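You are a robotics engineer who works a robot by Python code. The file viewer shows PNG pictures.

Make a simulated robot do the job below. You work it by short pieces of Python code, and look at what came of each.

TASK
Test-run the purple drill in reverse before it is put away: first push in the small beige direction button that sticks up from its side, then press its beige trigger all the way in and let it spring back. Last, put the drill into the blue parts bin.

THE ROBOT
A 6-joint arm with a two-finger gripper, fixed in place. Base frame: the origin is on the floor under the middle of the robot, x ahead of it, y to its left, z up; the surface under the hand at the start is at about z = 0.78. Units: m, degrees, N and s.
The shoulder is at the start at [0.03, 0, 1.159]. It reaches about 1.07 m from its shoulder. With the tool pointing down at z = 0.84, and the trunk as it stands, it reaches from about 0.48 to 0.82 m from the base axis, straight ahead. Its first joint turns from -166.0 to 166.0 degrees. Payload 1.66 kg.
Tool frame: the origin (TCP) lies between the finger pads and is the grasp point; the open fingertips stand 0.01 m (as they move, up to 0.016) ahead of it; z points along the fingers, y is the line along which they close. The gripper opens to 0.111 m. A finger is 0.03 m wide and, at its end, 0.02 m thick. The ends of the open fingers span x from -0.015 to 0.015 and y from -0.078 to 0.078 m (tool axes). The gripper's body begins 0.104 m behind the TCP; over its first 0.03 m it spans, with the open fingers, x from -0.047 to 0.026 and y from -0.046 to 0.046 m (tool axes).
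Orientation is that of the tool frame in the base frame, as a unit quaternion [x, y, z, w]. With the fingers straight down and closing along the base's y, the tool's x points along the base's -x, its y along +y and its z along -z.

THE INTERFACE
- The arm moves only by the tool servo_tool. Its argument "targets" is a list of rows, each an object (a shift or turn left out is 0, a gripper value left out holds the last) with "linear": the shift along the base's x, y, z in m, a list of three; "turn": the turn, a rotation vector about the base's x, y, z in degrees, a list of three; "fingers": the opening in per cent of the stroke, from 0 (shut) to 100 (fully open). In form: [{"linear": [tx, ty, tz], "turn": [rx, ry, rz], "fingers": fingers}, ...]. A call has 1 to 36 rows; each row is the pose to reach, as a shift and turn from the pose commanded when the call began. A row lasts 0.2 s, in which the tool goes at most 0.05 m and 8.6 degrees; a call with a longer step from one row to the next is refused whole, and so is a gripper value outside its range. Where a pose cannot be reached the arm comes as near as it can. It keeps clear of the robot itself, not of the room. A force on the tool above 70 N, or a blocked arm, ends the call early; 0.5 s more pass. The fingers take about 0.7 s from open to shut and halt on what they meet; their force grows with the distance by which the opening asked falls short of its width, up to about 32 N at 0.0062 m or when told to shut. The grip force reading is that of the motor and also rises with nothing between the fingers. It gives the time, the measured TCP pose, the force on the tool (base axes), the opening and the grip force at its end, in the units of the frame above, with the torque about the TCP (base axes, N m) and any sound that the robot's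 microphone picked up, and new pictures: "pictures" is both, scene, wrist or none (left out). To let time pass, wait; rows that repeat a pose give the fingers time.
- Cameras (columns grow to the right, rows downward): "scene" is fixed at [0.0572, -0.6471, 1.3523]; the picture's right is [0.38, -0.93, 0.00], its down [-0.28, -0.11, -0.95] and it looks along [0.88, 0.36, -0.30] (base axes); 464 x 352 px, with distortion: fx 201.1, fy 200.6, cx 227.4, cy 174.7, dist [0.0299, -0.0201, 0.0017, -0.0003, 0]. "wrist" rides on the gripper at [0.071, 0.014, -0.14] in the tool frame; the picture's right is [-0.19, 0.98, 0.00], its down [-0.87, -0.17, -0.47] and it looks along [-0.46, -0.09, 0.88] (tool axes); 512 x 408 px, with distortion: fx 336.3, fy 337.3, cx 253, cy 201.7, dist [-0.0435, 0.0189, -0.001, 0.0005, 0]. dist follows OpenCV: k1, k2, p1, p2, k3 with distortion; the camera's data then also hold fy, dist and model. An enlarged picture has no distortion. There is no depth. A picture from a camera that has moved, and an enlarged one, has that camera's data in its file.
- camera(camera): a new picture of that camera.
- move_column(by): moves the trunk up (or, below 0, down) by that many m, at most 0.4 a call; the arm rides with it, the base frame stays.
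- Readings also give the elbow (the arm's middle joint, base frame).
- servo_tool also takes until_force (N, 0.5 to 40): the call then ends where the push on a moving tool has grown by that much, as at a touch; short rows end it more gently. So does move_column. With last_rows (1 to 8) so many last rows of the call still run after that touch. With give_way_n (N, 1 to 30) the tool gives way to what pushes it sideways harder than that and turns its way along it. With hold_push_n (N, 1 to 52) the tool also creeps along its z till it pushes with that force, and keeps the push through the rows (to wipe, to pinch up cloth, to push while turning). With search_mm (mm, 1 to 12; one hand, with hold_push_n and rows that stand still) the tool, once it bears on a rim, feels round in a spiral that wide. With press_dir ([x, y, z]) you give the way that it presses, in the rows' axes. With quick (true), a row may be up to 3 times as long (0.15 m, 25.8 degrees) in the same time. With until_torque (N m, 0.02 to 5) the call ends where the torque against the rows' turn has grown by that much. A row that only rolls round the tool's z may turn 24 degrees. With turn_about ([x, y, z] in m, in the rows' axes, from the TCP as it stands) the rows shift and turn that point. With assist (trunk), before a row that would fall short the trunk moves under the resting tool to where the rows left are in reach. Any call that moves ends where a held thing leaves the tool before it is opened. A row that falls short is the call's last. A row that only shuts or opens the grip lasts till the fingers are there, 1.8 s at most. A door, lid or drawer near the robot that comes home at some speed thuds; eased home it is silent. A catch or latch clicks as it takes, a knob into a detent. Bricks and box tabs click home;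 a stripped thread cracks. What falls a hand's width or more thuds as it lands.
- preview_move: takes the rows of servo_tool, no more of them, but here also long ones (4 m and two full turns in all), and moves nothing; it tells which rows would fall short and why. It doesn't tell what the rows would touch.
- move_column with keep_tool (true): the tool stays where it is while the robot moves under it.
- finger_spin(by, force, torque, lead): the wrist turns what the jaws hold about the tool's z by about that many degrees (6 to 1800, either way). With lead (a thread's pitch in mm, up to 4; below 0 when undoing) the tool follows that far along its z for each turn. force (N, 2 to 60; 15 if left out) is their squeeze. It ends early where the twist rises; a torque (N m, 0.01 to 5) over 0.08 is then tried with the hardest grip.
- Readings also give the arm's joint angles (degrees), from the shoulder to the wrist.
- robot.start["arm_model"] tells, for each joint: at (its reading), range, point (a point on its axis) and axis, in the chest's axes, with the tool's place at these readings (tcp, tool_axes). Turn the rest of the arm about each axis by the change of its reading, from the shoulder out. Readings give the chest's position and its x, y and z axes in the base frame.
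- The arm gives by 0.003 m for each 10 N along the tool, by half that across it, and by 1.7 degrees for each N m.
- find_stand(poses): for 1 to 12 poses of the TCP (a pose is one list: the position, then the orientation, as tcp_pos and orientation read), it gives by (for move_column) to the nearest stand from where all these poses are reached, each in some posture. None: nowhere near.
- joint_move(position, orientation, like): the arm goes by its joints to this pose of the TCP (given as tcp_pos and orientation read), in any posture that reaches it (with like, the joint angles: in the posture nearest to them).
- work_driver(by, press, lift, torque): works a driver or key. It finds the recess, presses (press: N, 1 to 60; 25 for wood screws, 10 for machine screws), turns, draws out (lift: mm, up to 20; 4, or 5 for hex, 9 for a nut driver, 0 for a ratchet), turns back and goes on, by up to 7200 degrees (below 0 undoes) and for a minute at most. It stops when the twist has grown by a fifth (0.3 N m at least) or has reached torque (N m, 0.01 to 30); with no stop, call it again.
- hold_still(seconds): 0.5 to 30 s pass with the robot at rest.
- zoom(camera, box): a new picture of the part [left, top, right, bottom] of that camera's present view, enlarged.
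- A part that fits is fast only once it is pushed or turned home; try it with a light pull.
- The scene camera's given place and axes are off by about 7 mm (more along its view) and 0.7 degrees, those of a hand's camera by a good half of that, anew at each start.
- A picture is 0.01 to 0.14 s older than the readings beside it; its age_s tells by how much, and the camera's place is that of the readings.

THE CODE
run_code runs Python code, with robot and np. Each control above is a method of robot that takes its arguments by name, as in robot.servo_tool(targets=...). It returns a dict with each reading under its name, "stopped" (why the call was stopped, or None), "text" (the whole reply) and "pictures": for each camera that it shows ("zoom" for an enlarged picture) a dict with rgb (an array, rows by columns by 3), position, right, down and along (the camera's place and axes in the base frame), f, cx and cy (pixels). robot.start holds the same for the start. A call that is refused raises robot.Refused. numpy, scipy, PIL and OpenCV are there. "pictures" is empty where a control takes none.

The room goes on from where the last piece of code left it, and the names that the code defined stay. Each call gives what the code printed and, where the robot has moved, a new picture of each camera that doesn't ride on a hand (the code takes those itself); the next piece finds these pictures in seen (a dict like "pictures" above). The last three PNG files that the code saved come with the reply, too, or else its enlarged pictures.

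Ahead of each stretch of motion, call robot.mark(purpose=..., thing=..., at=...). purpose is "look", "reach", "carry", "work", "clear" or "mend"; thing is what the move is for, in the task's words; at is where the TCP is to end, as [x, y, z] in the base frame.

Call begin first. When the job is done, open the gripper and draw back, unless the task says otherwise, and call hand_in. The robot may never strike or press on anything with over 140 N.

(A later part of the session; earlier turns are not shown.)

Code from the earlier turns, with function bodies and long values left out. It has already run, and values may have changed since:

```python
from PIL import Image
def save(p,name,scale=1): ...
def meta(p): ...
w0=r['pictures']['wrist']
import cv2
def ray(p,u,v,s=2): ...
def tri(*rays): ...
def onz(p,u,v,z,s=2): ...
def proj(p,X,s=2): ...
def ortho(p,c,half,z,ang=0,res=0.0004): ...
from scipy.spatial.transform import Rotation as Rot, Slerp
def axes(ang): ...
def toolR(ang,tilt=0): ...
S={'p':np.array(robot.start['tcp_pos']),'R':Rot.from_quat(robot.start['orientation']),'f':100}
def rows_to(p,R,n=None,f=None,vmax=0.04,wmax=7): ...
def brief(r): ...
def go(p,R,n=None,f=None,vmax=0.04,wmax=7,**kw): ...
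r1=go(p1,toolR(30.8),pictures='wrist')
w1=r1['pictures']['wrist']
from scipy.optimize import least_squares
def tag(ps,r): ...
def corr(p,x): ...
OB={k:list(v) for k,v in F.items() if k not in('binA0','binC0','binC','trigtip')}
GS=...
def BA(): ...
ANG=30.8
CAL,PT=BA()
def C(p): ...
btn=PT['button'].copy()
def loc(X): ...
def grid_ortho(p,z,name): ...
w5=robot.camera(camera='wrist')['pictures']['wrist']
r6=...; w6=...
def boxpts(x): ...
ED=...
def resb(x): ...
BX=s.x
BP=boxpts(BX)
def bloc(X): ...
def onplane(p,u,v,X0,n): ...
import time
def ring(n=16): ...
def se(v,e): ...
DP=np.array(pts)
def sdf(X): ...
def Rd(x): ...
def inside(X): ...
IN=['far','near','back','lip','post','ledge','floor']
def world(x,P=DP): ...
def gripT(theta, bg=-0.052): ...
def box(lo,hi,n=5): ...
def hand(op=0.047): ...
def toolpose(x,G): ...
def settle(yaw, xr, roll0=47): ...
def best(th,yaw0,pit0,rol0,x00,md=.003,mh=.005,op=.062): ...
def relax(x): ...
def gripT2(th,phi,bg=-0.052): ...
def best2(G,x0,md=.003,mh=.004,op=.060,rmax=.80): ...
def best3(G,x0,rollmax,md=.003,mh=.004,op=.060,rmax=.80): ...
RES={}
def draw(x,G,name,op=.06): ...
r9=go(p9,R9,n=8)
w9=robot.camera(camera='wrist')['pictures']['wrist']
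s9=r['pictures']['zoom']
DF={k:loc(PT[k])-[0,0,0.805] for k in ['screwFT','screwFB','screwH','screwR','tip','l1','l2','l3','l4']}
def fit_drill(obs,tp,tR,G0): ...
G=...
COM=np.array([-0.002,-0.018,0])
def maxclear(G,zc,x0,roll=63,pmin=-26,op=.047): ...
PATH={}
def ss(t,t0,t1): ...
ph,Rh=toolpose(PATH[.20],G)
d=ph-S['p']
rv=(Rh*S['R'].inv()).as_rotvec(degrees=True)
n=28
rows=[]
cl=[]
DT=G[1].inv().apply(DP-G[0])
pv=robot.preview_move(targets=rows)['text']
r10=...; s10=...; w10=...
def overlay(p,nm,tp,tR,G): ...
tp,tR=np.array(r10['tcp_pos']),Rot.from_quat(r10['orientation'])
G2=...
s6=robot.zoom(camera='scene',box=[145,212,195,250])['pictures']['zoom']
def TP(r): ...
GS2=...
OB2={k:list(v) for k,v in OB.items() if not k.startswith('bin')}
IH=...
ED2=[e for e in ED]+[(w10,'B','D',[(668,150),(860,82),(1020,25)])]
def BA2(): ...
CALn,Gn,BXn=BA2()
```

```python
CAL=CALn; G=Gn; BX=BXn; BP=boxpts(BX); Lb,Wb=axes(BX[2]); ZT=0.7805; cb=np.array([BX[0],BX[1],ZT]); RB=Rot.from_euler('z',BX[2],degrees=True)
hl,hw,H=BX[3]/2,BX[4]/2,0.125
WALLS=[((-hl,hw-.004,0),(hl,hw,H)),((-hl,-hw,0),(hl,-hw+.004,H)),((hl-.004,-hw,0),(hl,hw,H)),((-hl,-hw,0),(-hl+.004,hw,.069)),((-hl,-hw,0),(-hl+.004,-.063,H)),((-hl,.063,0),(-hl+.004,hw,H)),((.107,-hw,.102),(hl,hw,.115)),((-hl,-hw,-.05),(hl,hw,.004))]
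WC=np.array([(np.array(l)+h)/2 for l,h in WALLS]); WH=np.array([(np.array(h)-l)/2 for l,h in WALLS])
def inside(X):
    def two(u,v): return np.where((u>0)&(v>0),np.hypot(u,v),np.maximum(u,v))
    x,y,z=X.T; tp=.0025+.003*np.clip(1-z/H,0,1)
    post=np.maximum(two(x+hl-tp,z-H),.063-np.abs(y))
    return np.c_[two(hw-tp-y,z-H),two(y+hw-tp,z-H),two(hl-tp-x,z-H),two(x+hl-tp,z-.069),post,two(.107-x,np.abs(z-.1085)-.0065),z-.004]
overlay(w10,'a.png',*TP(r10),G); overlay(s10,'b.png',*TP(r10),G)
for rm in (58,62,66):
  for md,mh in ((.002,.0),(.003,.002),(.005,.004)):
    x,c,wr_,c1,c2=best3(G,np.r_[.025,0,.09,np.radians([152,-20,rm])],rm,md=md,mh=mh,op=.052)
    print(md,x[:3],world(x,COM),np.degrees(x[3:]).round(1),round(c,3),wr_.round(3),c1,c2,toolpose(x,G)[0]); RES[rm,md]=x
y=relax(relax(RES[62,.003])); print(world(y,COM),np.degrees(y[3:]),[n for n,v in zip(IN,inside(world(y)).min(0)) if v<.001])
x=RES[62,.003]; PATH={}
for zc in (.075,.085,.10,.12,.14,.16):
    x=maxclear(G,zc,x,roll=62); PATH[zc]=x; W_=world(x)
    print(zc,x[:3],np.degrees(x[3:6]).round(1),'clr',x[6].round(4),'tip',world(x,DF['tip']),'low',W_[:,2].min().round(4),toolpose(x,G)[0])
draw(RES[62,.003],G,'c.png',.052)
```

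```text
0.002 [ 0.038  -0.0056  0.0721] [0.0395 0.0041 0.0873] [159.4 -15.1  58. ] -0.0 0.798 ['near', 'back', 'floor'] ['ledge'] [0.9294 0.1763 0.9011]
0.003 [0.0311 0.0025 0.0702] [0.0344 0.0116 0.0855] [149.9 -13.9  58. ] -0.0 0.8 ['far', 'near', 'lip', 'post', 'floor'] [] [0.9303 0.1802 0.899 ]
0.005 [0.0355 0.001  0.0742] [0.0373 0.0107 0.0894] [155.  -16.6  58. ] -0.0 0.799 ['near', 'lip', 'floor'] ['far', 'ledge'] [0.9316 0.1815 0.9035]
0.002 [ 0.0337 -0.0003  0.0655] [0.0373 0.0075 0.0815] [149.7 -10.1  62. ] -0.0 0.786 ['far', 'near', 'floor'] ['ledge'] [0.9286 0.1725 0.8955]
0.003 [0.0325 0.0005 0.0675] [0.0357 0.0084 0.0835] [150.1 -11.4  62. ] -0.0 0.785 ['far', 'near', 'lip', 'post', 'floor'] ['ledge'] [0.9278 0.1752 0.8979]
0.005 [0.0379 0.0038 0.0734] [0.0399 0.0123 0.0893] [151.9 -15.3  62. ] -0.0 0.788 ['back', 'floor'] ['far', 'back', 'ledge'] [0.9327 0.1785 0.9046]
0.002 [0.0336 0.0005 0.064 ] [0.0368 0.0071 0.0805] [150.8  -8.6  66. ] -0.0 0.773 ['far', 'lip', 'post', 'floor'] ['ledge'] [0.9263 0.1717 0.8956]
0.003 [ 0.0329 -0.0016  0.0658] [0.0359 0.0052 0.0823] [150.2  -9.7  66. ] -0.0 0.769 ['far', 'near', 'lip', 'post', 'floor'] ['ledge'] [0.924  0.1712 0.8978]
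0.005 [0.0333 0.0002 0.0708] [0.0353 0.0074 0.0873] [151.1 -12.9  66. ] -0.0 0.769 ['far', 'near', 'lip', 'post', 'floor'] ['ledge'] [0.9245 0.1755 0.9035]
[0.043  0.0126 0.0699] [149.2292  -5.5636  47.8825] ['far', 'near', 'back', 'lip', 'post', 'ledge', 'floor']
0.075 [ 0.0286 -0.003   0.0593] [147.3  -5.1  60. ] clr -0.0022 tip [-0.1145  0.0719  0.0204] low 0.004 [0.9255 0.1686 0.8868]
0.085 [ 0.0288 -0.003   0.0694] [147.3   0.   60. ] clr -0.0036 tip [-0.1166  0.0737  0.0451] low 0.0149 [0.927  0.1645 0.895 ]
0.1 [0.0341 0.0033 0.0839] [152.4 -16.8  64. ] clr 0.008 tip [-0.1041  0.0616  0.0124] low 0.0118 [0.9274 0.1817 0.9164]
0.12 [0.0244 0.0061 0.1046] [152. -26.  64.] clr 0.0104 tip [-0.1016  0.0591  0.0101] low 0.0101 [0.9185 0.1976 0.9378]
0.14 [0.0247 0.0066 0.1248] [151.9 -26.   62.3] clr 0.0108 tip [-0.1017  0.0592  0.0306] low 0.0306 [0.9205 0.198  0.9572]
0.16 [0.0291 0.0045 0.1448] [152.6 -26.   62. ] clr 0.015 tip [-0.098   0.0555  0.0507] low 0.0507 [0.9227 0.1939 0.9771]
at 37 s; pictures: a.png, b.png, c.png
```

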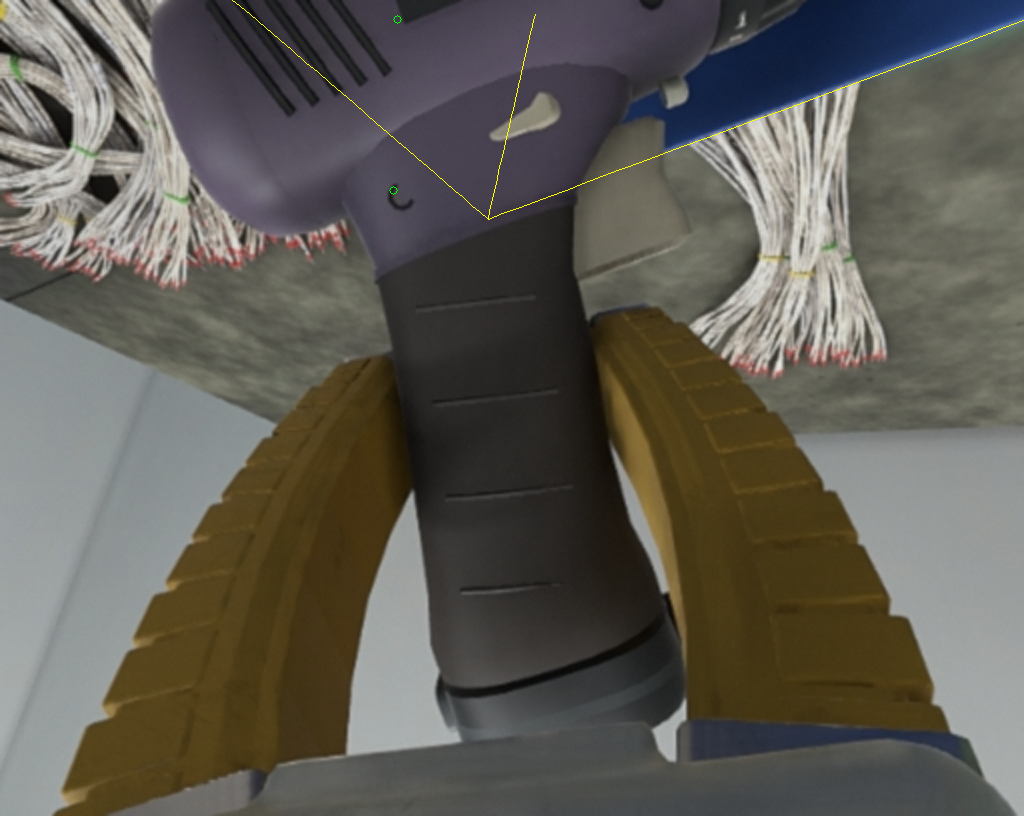

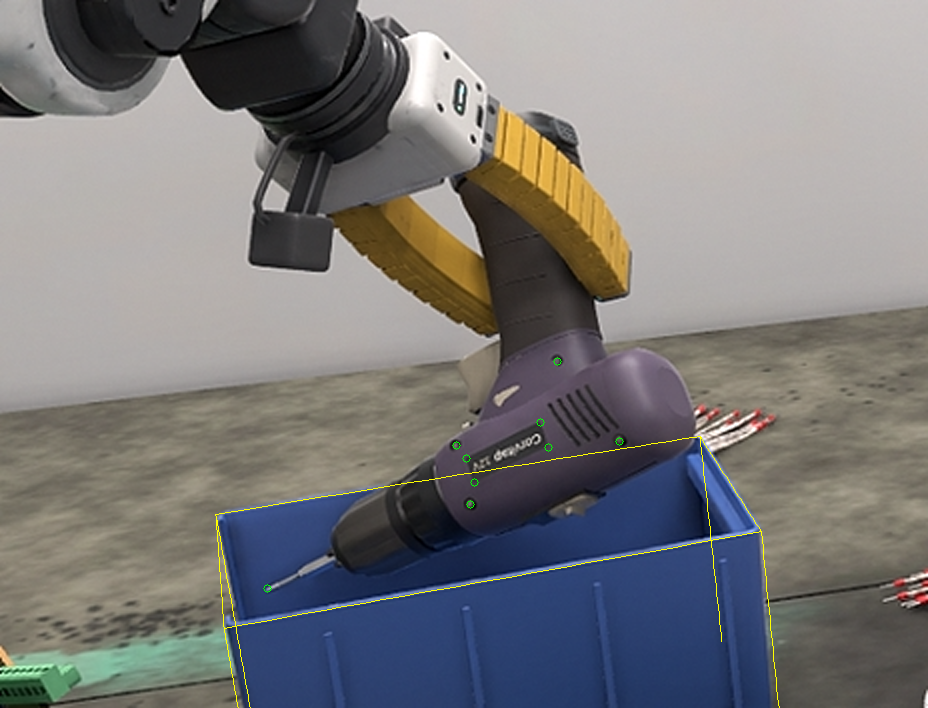

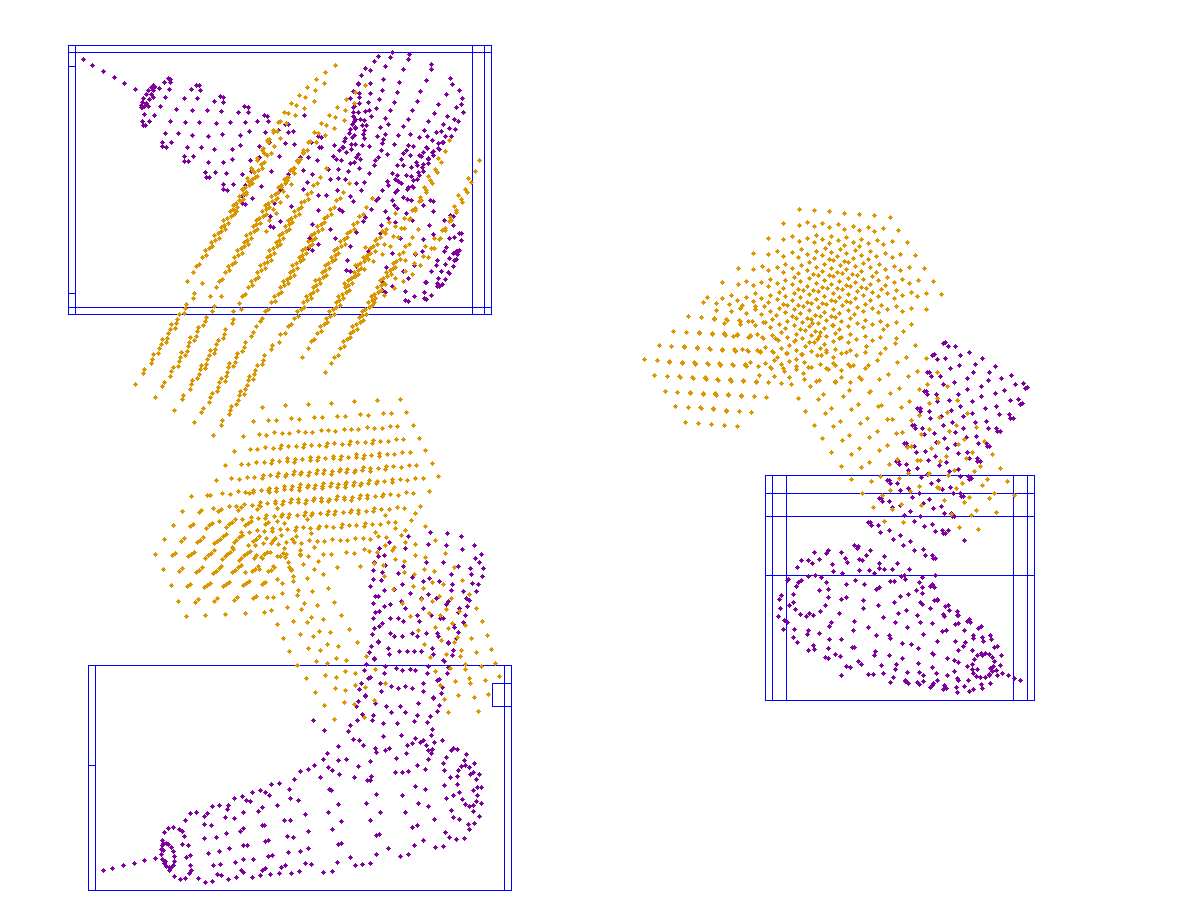

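```python
from scipy.interpolate import PchipInterpolator
def way_rows(xs,ts,n,ease=True):
    K=[np.zeros(6)]
    for x in xs:
        p,R=toolpose(x,G); K.append(np.r_[p-S['p'],(R*S['R'].inv()).as_rotvec(degrees=True)])
    f=PchipInterpolator([0]+list(ts),np.array(K)); rows=[]; cl=[]
    DT=G[1].inv().apply(DP-G[0])
    for i in range(1,n+1):
        k=f(i/n); rows.append({'linear':k[:3].tolist(),'turn':k[3:].tolist()})
        R=Rot.from_rotvec(k[3:],degrees=True)*S['R']; X=S['p']+k[:3]+R.apply(np.vstack([DT,hand()])); cl.append(inside(bloc(X)).min())
    print('clearance',np.array(cl)); return rows,min(cl)
xm=(PATH[.14]+PATH[.10])/2; xm[0]-=.001
rows,c=way_rows([PATH[.16],PATH[.14],xm,PATH[.10]],[.4,.6,.8,1],20)
pv=robot.preview_move(targets=rows)['text']; print(pv)
if pv.startswith('every') and c>.005:
    p,R=toolpose(PATH[.10],G)
    robot.mark(purpose='carry',thing='purple drill into the blue parts bin',at=p.tolist())
    r11=robot.servo_tool(targets=rows,until_force=7); print(r11['text'])
    if not r11['stopped']: S.update(p=p,R=R)
    else: S['p'],S['R']=TP(r11)
    w11=robot.camera(camera='wrist')['pictures']['wrist']; s11=robot.zoom(camera='scene',box=[108,163,188,224])['pictures']['zoom']
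    overlay(w11,'a.png',*TP(r11),G); overlay(s11,'b.png',*TP(r11),G)
```

```text
clearance [0.0151 0.0156 0.0158 0.0159 0.0158 0.0156 0.0153 0.015  0.0129 0.0122
 0.0108 0.0108 0.0099 0.009  0.008  0.0075 0.0071 0.0076 0.0077 0.0078]
every row is in reach
t: 42.1
tcp_pos: [0.9251, 0.182, 0.9177]
orientation: [-0.182, 0.915, -0.005, 0.36]
contact_force: [-0.2, -0.5, -8.9]
moment: [-0.08, -0.17, 0.0]
width: 0.0449
finger_force: 31.9
joint angles: [-11.7, 70.1, 0.0, 122.2, -1.0, 47.7, -10.6]
elbow: [0.3759, 0.0709, 1.2853]
joints allow a turn about the tool's z of: [180.0, -160.0]
trunk travel left (down, up): [-0.157, 0.433]
chest position: [0.0006, -0.0004, 1.1587]
chest axes: [[1.0, 0.0, -0.0006], [0.0, 1.0, -0.0003], [0.0006, 0.0003, 1.0]]
at 42 s; pictures: scene, a.png, b.png
```

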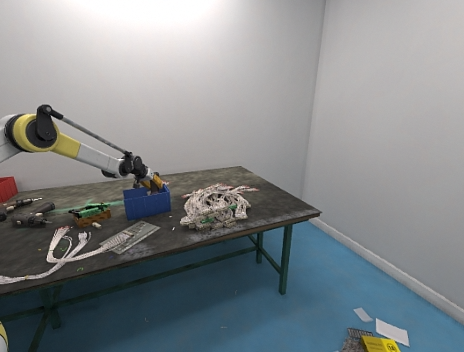

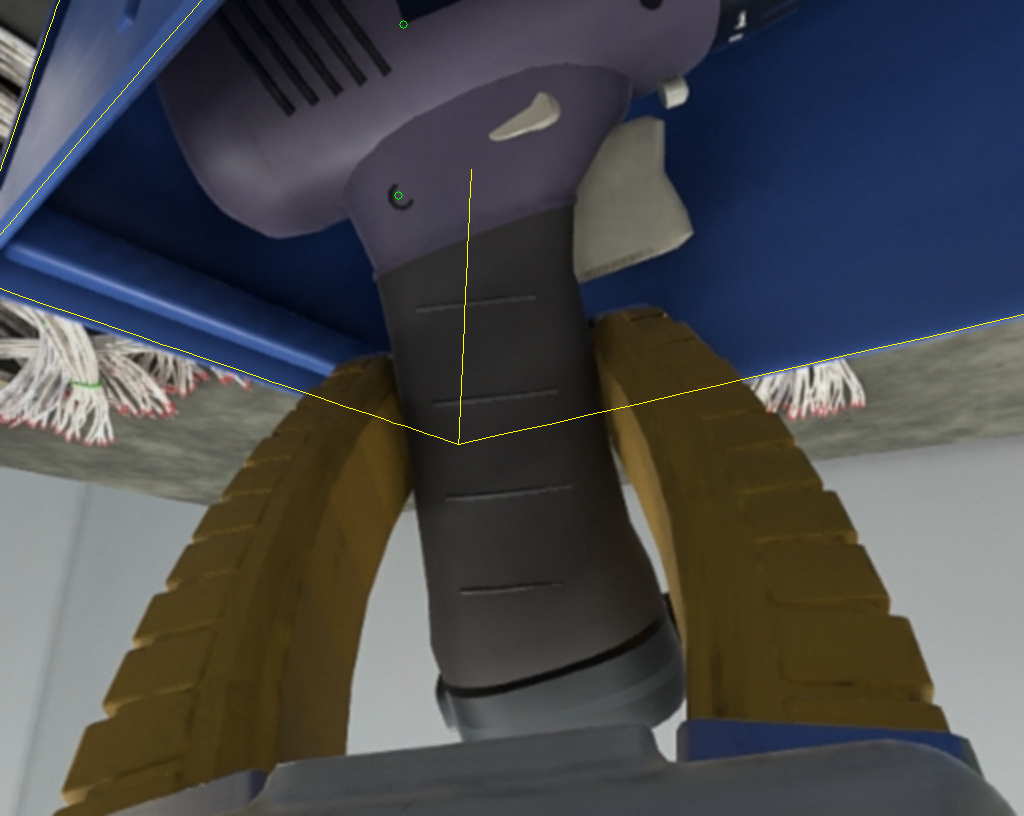

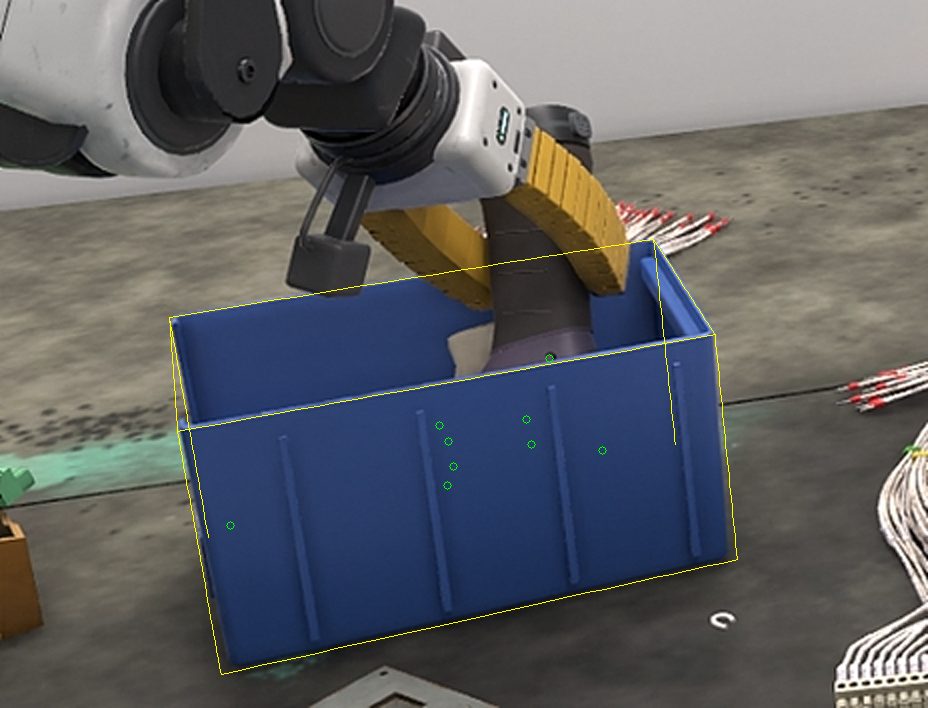

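```python
tp,tR=TP(r11)
X,e=tri(ray(C(w11),347,360),ray(C(s11),626,290)); print(bloc(X),e,tR.inv().apply(X-tp))
for q in([.015,-.0455,.014],[-.015,-.0455,.014],[.015,-.044,.011]): print(q,proj(C(s11),tp+tR.apply(q)),proj(C(w11),tp+tR.apply(q)),bloc(tp+tR.apply(q)))
print('ledge',[bloc(onz(C(w11),u,v,ZT+.114)) for u,v in[(20,243),(320,358)]],bloc(onz(C(s11),643,260,ZT+.114)))
def hand(op=0.045):
    P=[box((-.047,-.046,-.16),(.03,.046,-.104),7),box((.05,-.012,-.175),(.1,.04,-.13))]
    for s_ in(1,-1):
        for z in np.linspace(-.104,.012,13):
            t=(z+.104)/.116; yo=.046*(1-t)+(op/2+.020)*t+.010*np.sin(np.pi*t)
            P.append([[x,s_*y-.002*t,z] for x in(-.015,0,.015) for y in(yo,yo-.02)])
    return np.vstack(P)
for rm in (58,60,62,64):
  for md,mh in ((.001,.0),(.002,.001),(.003,.002)):
    x,c,wr_,c1,c2=best3(G,PATH[.10][:6]*[1,1,1,1,1,rm/64],rm,md=md,mh=mh,op=.047)
    W_=world(x)
    print(md,x[:3],world(x,COM),np.degrees(x[3:]).round(1),round(c,3),wr_.round(3),c1,c2,'rear low',W_[:64,2].min().round(3),'slider',W_[-4,2].round(3)); RES[rm,md]=x
```

```text
[0.0898 0.0029 0.1248] [0.0008 0.0008] [ 0.0114 -0.04    0.0142]
[0.015, -0.0455, 0.014] [635.2379 296.5504] [322.5578 354.4796] [ 0.0933 -0.0025  0.1234]
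[-0.015, -0.0455, 0.014] [641.8293 244.5545] [356.1318 450.8531] [0.1024 0.0181 0.1431]
[0.015, -0.044, 0.011] [629.9334 294.2586] [325.1905 358.2054] [ 0.0907 -0.0033  0.1254]
ledge [array([ 0.1155, -0.0679,  0.114 ]), array([0.1147, 0.0108, 0.114 ])] [0.1108 0.0743 0.114 ]
0.001 [0.0304 0.0009 0.0661] [0.0344 0.0096 0.0815] [149.  -11.2  58. ] -0.0 0.8 ['far', 'near', 'lip', 'post', 'floor'] ['ledge'] rear low 0.023 slider 0.014
0.002 [0.0312 0.001  0.0702] [0.0344 0.0102 0.0855] [150.9 -13.9  57.7] 0.0 0.8 ['near', 'lip', 'post', 'floor'] [] rear low 0.03 slider 0.019
0.003 [0.0311 0.0025 0.0702] [0.0344 0.0116 0.0855] [149.9 -13.9  58. ] 0.0 0.8 ['far', 'near', 'lip', 'post', 'floor'] [] rear low 0.03 slider 0.019
0.001 [ 0.034  -0.0011  0.0653] [0.0375 0.0072 0.081 ] [151.9 -10.4  60. ] -0.0 0.794 ['lip', 'floor'] ['ledge'] rear low 0.021 slider 0.012
0.002 [ 0.0348 -0.0003  0.0659] [0.0382 0.0081 0.0816] [152.  -10.7  60. ] -0.0 0.795 ['lip', 'post', 'floor'] ['ledge'] rear low 0.022 slider 0.013
0.003 [0.0344 0.0013 0.0665] [0.038  0.0097 0.0822] [150.3 -11.1  60. ] -0.0 0.795 ['far', 'near', 'floor'] ['ledge'] rear low 0.023 slider 0.014
0.001 [ 0.0326 -0.001   0.0646] [0.0364 0.0066 0.0806] [149.1  -9.5  62. ] -0.0 0.785 ['far', 'near', 'floor'] ['ledge'] rear low 0.019 slider 0.01
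0.002 [ 0.0322 -0.0003  0.0652] [0.0358 0.0074 0.0812] [149.7  -9.9  62. ] 0.0 0.785 ['far', 'near', 'lip', 'post', 'floor'] ['ledge'] rear low 0.02 slider 0.011
0.003 [0.0339 0.0008 0.0658] [0.0373 0.0086 0.0818] [150.5 -10.3  62. ] -0.0 0.787 ['far', 'lip', 'post', 'floor'] ['ledge'] rear low 0.021 slider 0.012
0.001 [ 0.032  -0.0014  0.0638] [0.0357 0.0056 0.0801] [149.3  -8.8  64. ] -0.0 0.777 ['far', 'floor'] ['ledge'] rear low 0.017 slider 0.008
0.002 [ 0.0328 -0.0002  0.0644] [0.0362 0.0069 0.0807] [150.1  -9.1  64. ] -0.0 0.778 ['far', 'lip', 'post', 'floor'] ['ledge'] rear low 0.018 slider 0.009
0.003 [0.0342 0.0004 0.065 ] [0.0375 0.0077 0.0813] [150.7  -9.5  64. ] -0.0 0.78 ['far', 'lip', 'post', 'floor'] ['ledge'] rear low 0.019 slider 0.01
at 42 s; pictures: none, as the robot has not moved
```

```python
xf=np.r_[.0345,-.001,.064,np.radians([150.3,-8,60])]; xf[2]-=inside(world(xf))[:,-1].min()-.002
print(xf,inside(world(xf)).min(0),world(xf)[-4],world(xf)[:64,2].min())
xe=xf.copy(); xe[2]-=.008
rows,c=way_rows([xf,xe],[.6,1],12)
pv=robot.preview_move(targets=rows)['text']; print(pv)
if pv.startswith('every'):
    p,R=toolpose(xe,G)
    robot.mark(purpose='carry',thing='purple drill into the blue parts bin',at=toolpose(xf,G)[0].tolist())
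    r12=robot.servo_tool(targets=rows,until_force=5); print(r12['text'])
    if not r12['stopped']: S.update(p=p,R=R)
    else: S['p'],S['R']=TP(r12)
    w12=robot.camera(camera='wrist')['pictures']['wrist']; s12=robot.zoom(camera='scene',box=[108,163,188,224])['pictures']['zoom']
    overlay(w12,'a.png',*TP(r12),G); overlay(s12,'b.png',*TP(r12),G)
    tp,tR=TP(r12); print(dict(zip(IN,inside(bloc(tp+tR.apply(G[1].inv().apply(DP-G[0])))).min(0).round(4))))
```

```text
[ 0.0345 -0.001   0.0636  2.6232 -0.1396  1.0472] [0.0042 0.0012 0.0111 0.0018 0.0018 0.0178 0.002 ] [ 0.0289 -0.0341  0.0101] 0.01669010536520639
clearance [ 0.0062  0.0048  0.0037  0.0028  0.0018 -0.0011 -0.0039 -0.0057 -0.005
 -0.0034 -0.0049 -0.006 ]
every row is in reach
t: 44.6
tcp_pos: [0.93, 0.1694, 0.8925]
orientation: [-0.139, 0.937, 0.05, 0.317]
contact_force: [0.8, -2.3, -7.7]
moment: [-0.16, -0.3, -0.04]
width: 0.0449
finger_force: 31.0
joint angles: [-9.4, 74.9, 0.0, 118.7, 6.0, 53.0, -9.5]
elbow: [0.3854, 0.0599, 1.2549]
joints allow a turn about the tool's z of: [180.0, -160.0]
trunk travel left (down, up): [-0.157, 0.433]
chest position: [0.0009, -0.0007, 1.1587]
chest axes: [[1.0, 0.0, -0.0008], [0.0, 1.0, 0.0], [0.0008, 0.0, 1.0]]
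stopped in row 10: the force on the tool changed by as much as was asked; the commanded pose now lies on the row's line, as far along as the tool got
{'far': np.float64(0.0062), 'near': np.float64(-0.0004), 'back': np.float64(0.0108), 'lip': np.float64(0.002), 'post': np.float64(0.002), 'ledge': np.float64(0.0181), 'floor': np.float64(0.0021)}
at 45 s; pictures: scene, a.png, b.png
```

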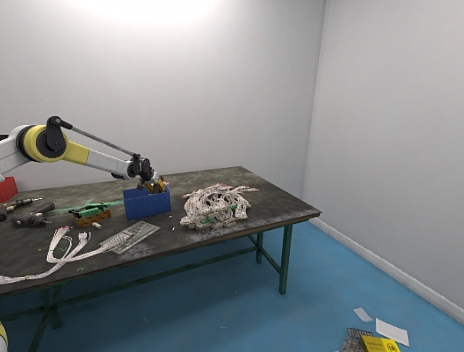

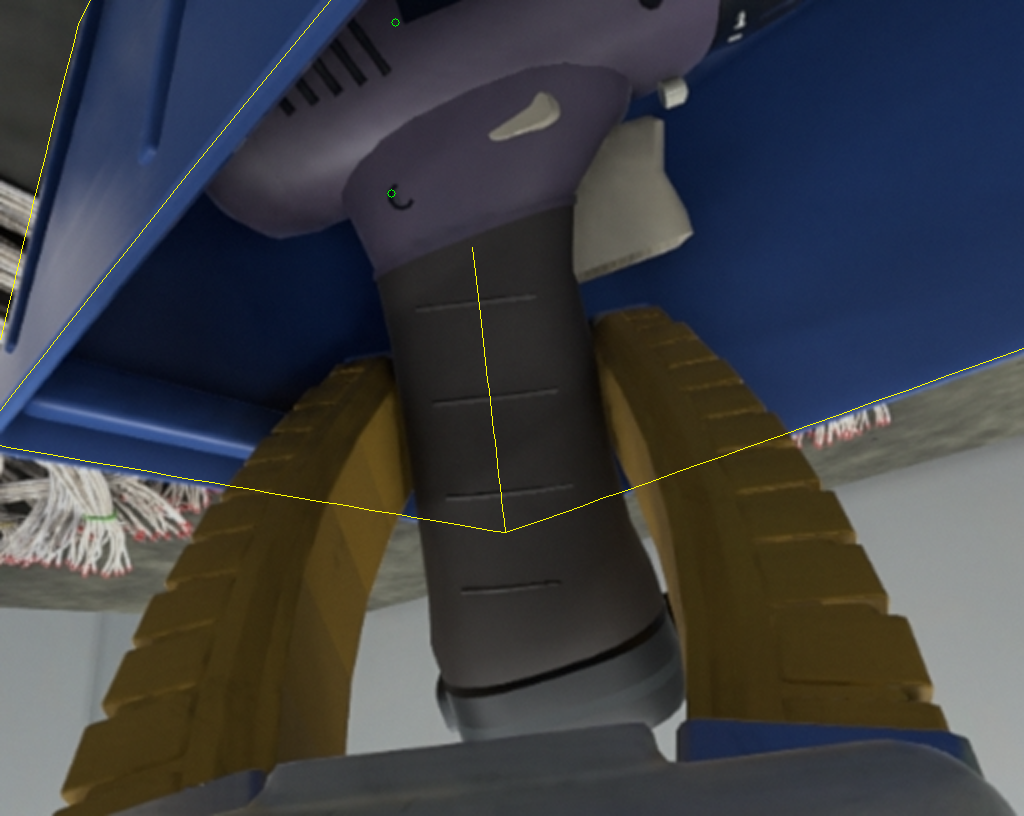

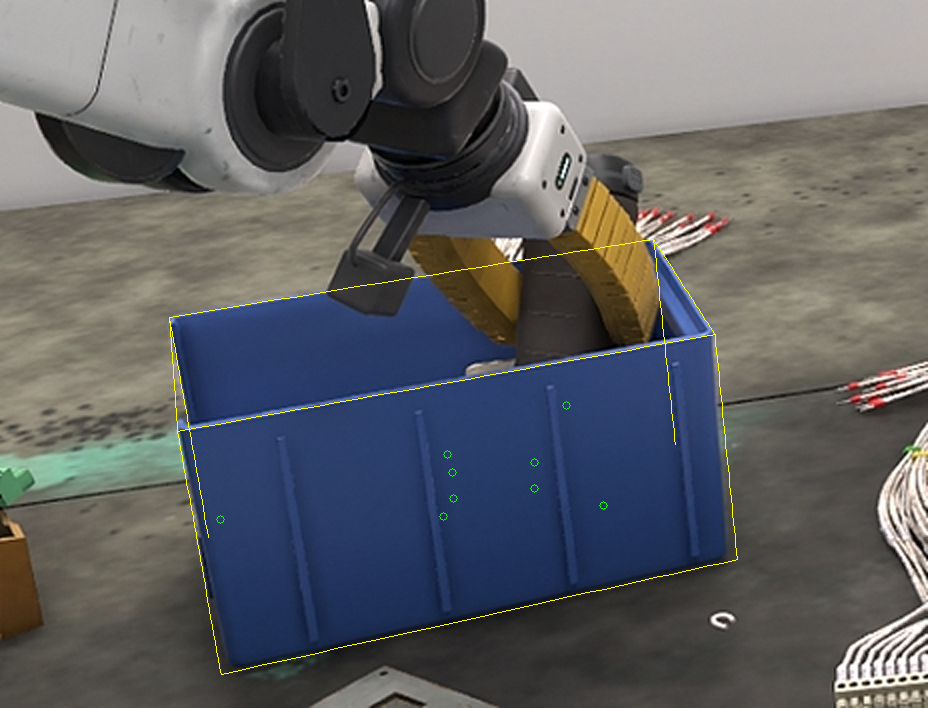

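```python
ty=S['R'].apply([0,1,0]); pr=S['p']+ty*.004
robot.mark(purpose='clear',thing='purple drill in the blue parts bin',at=pr.tolist())
rows=[{'linear':(ty*s).tolist(),'fingers':f} for s,f in[(.0002,36),(.0004,39),(.0008,42),(.0015,45),(.0028,48),(.004,52)]]
r13=robot.servo_tool(targets=rows); print(r13['text']); S.update(p=pr,f=52)
w13=robot.camera(camera='wrist')['pictures']['wrist']; s13=robot.zoom(camera='scene',box=[108,163,188,224])['pictures']['zoom']
overlay(w13,'a.png',*TP(r13),G); overlay(s13,'b.png',*TP(r13),G)
```

```text
t: 46.8
tcp_pos: [0.9277, 0.1728, 0.8927]
orientation: [-0.137, 0.937, 0.05, 0.318]
contact_force: [3.4, -3.0, 1.0]
moment: [-0.03, -0.01, 0.07]
width: 0.0584
finger_force: 3.1
joint angles: [-9.6, 74.8, 0.0, 119.0, 5.9, 52.9, -9.1]
elbow: [0.3862, 0.0623, 1.2573]
joints allow a turn about the tool's z of: [180.0, -160.0]
trunk travel left (down, up): [-0.157, 0.433]
chest position: [0.0002, -0.001, 1.1587]
chest axes: [[1.0, 0.0, -0.0002], [0.0, 1.0, 0.0003], [0.0002, -0.0003, 1.0]]
at 47 s; pictures: scene, a.png, b.png
```

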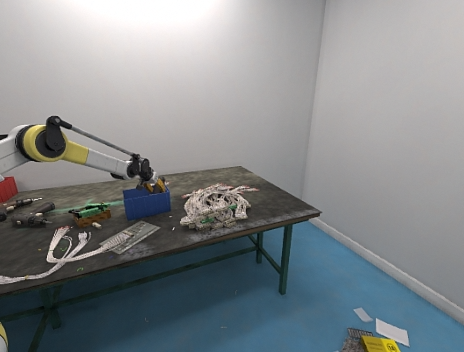

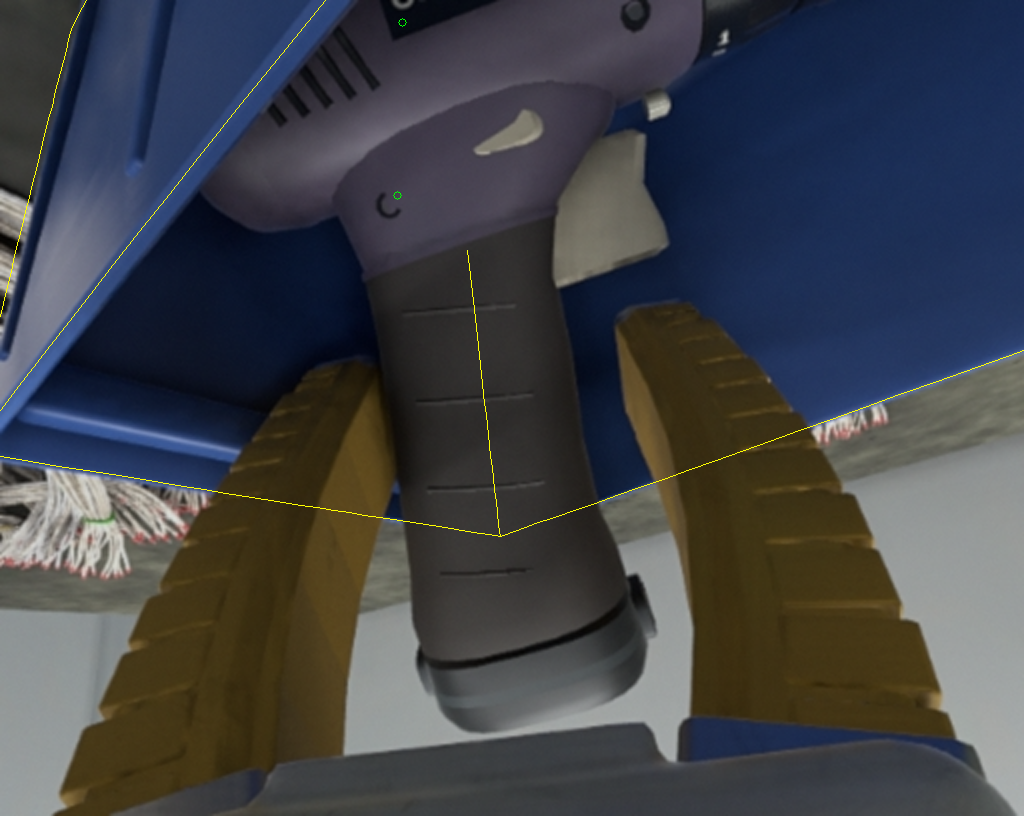

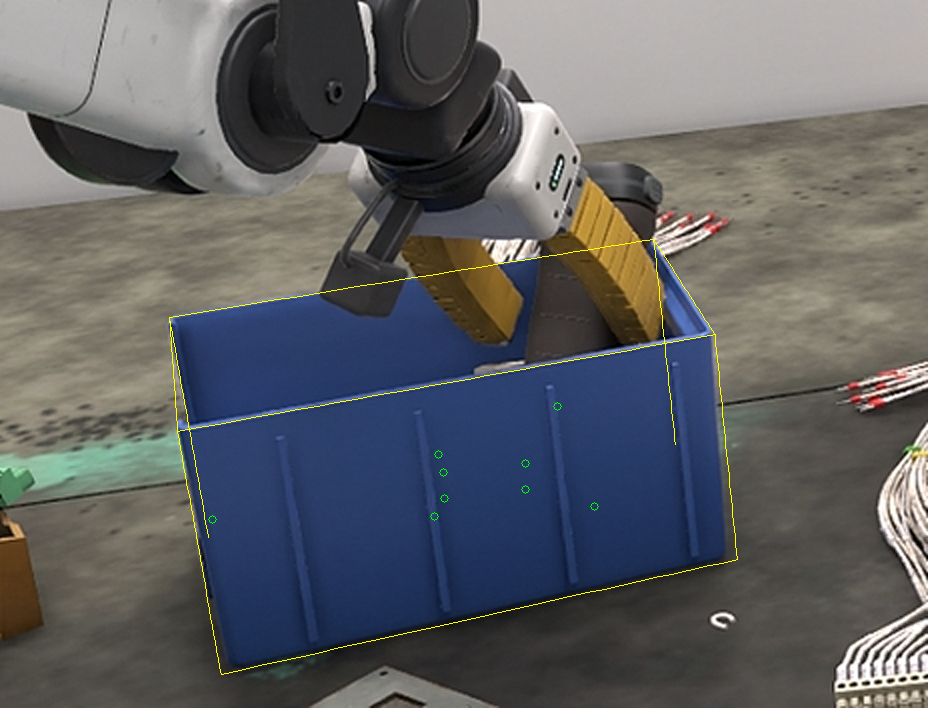

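```python
tz=S['R'].apply([0,0,1]); print(RB.inv().apply(tz),RB.inv().apply(ty))
pe=np.array([0.765,0.165,1.07]); Re=toolR(103,2)
d=pe-S['p']; rv=(Re*S['R'].inv()).as_rotvec(degrees=True)
rows=[{'linear':(-tz*s).tolist(),'turn':[0,0,0],'fingers':f} for s,f in[(.001,55),(.003,58),(.007,63),(.012,68),(.019,75),(.028,83),(.04,92),(.056,100)]]
q0=-tz*.056; m0=-tz*.02*9
for i in range(1,10):
    t=i/9; rows.append({'linear':((2*t**3-3*t*t+1)*q0+(t**3-2*t*t+t)*m0+(3*t*t-2*t**3)*d).tolist(),'turn':(rv*ss(t,0,1)).tolist(),'fingers':100})
print([inside(bloc(S['p']+r['linear']+(Rot.from_rotvec(r['turn'],degrees=True)*S['R']).apply(hand(r['fingers']*.00111-.008)))).min().round(4) for r in rows])
pv=robot.preview_move(targets=rows)['text']; print(pv)
if pv.startswith('every'):
    robot.mark(purpose='clear',thing='purple drill in the blue parts bin',at=pe.tolist())
    r14=robot.servo_tool(targets=rows); print(r14['text']); S.update(p=pe,R=Re,f=100)
    w14=robot.camera(camera='wrist')['pictures']['wrist']; s14=robot.zoom(camera='scene',box=[108,163,188,224])['pictures']['zoom']
    save(w14,'a.png',2); save(s14,'b.png',2)
```

```text
[ 0.3307  0.51   -0.7941] [-0.835   0.5502  0.0056]
[np.float64(-0.0029), np.float64(-0.0013), np.float64(-0.0005), np.float64(-0.0012), np.float64(0.0014), np.float64(0.0037), np.float64(0.0101), np.float64(0.018), np.float64(0.0306), np.float64(0.0488), np.float64(0.069), np.float64(0.0893), np.float64(0.1088), np.float64(0.1261), np.float64(0.1402), np.float64(0.1493), np.float64(0.152)]
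every row is in reach
t: 51.3
tcp_pos: [0.7642, 0.165, 1.0692]
orientation: [-0.115, 0.993, -0.002, -0.018]
contact_force: [-0.3, -0.6, 0.4]
moment: [0.0, 0.0, -0.01]
width: 0.1107
finger_force: 0.1
joint angles: [-12.7, 58.4, 0.0, 96.1, 0.1, 92.1, -0.4]
elbow: [0.3396, 0.0701, 1.3558]
joints allow a turn about the tool's z of: [170.0, -170.0]
trunk travel left (down, up): [-0.157, 0.433]
chest position: [0.0001, -0.0007, 1.1587]
chest axes: [[1.0, 0.0, -0.0001], [0.0, 1.0, 0.0], [0.0001, 0.0, 1.0]]
at 51 s; pictures: scene, a.png, b.png
```

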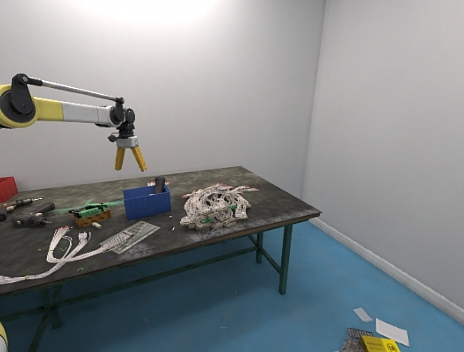

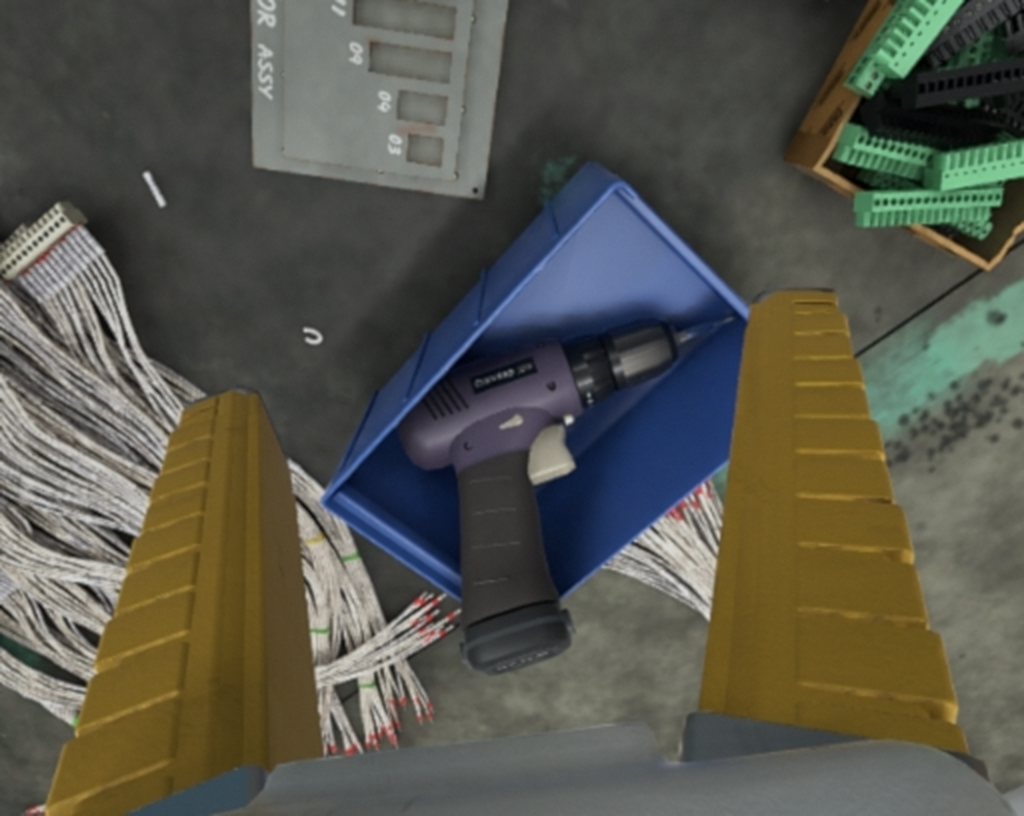

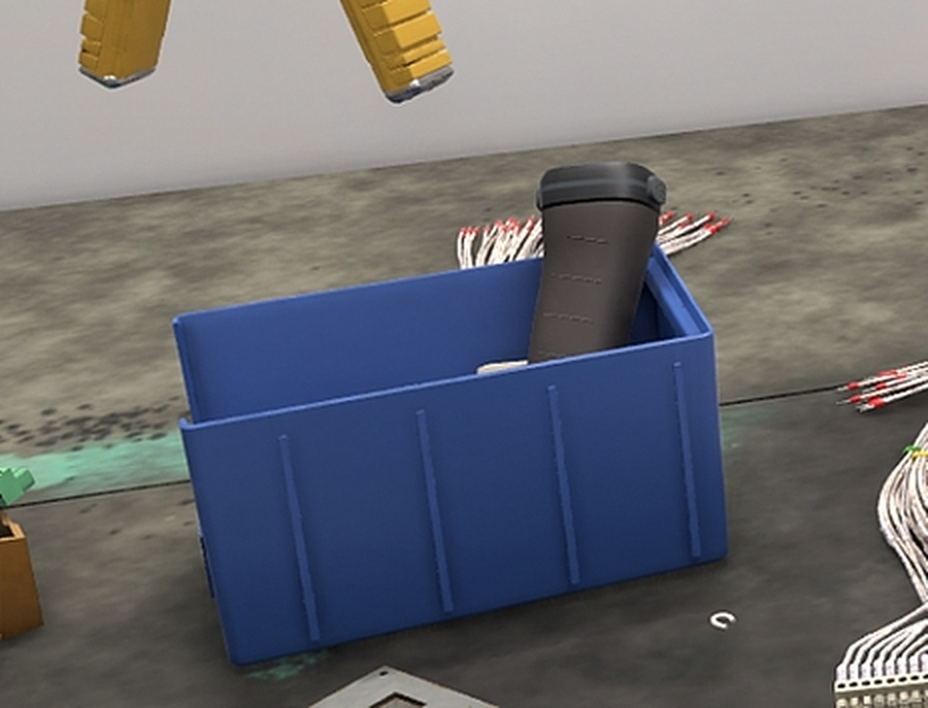

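```python
time.sleep(2.5)
w15=robot.zoom(camera='wrist',box=[170,145,390,345])['pictures']['zoom']; save(w15,'a.png',2)
s15=robot.zoom(camera='scene',box=[108,163,188,224])['pictures']['zoom']; save(s15,'b.png',2)
print(np.abs(s15['rgb'].astype(float)-s14['rgb']).mean())
```

```text
0.826125073056692
at 51 s; pictures: a.png, b.png
```

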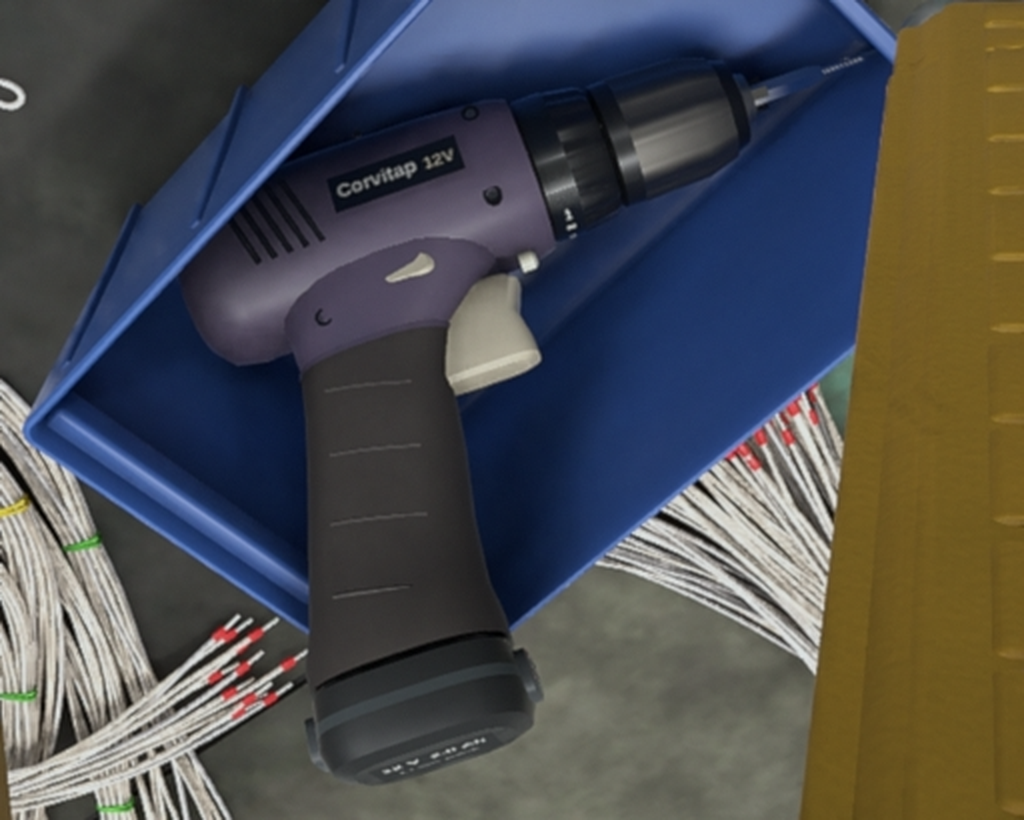

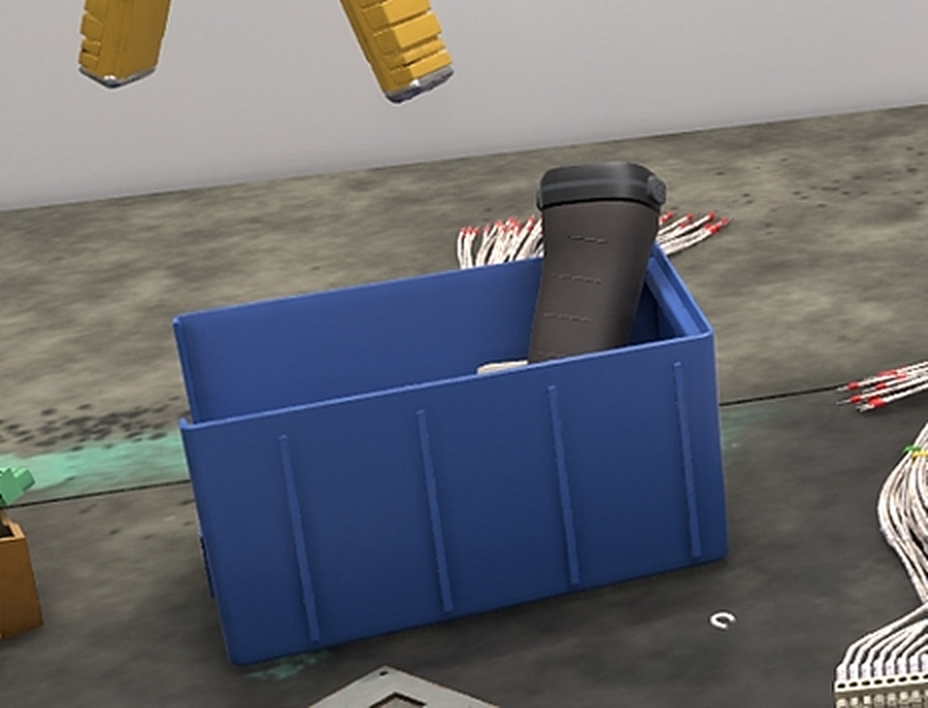

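Request:
hand_in()

```text
Handed in.
```

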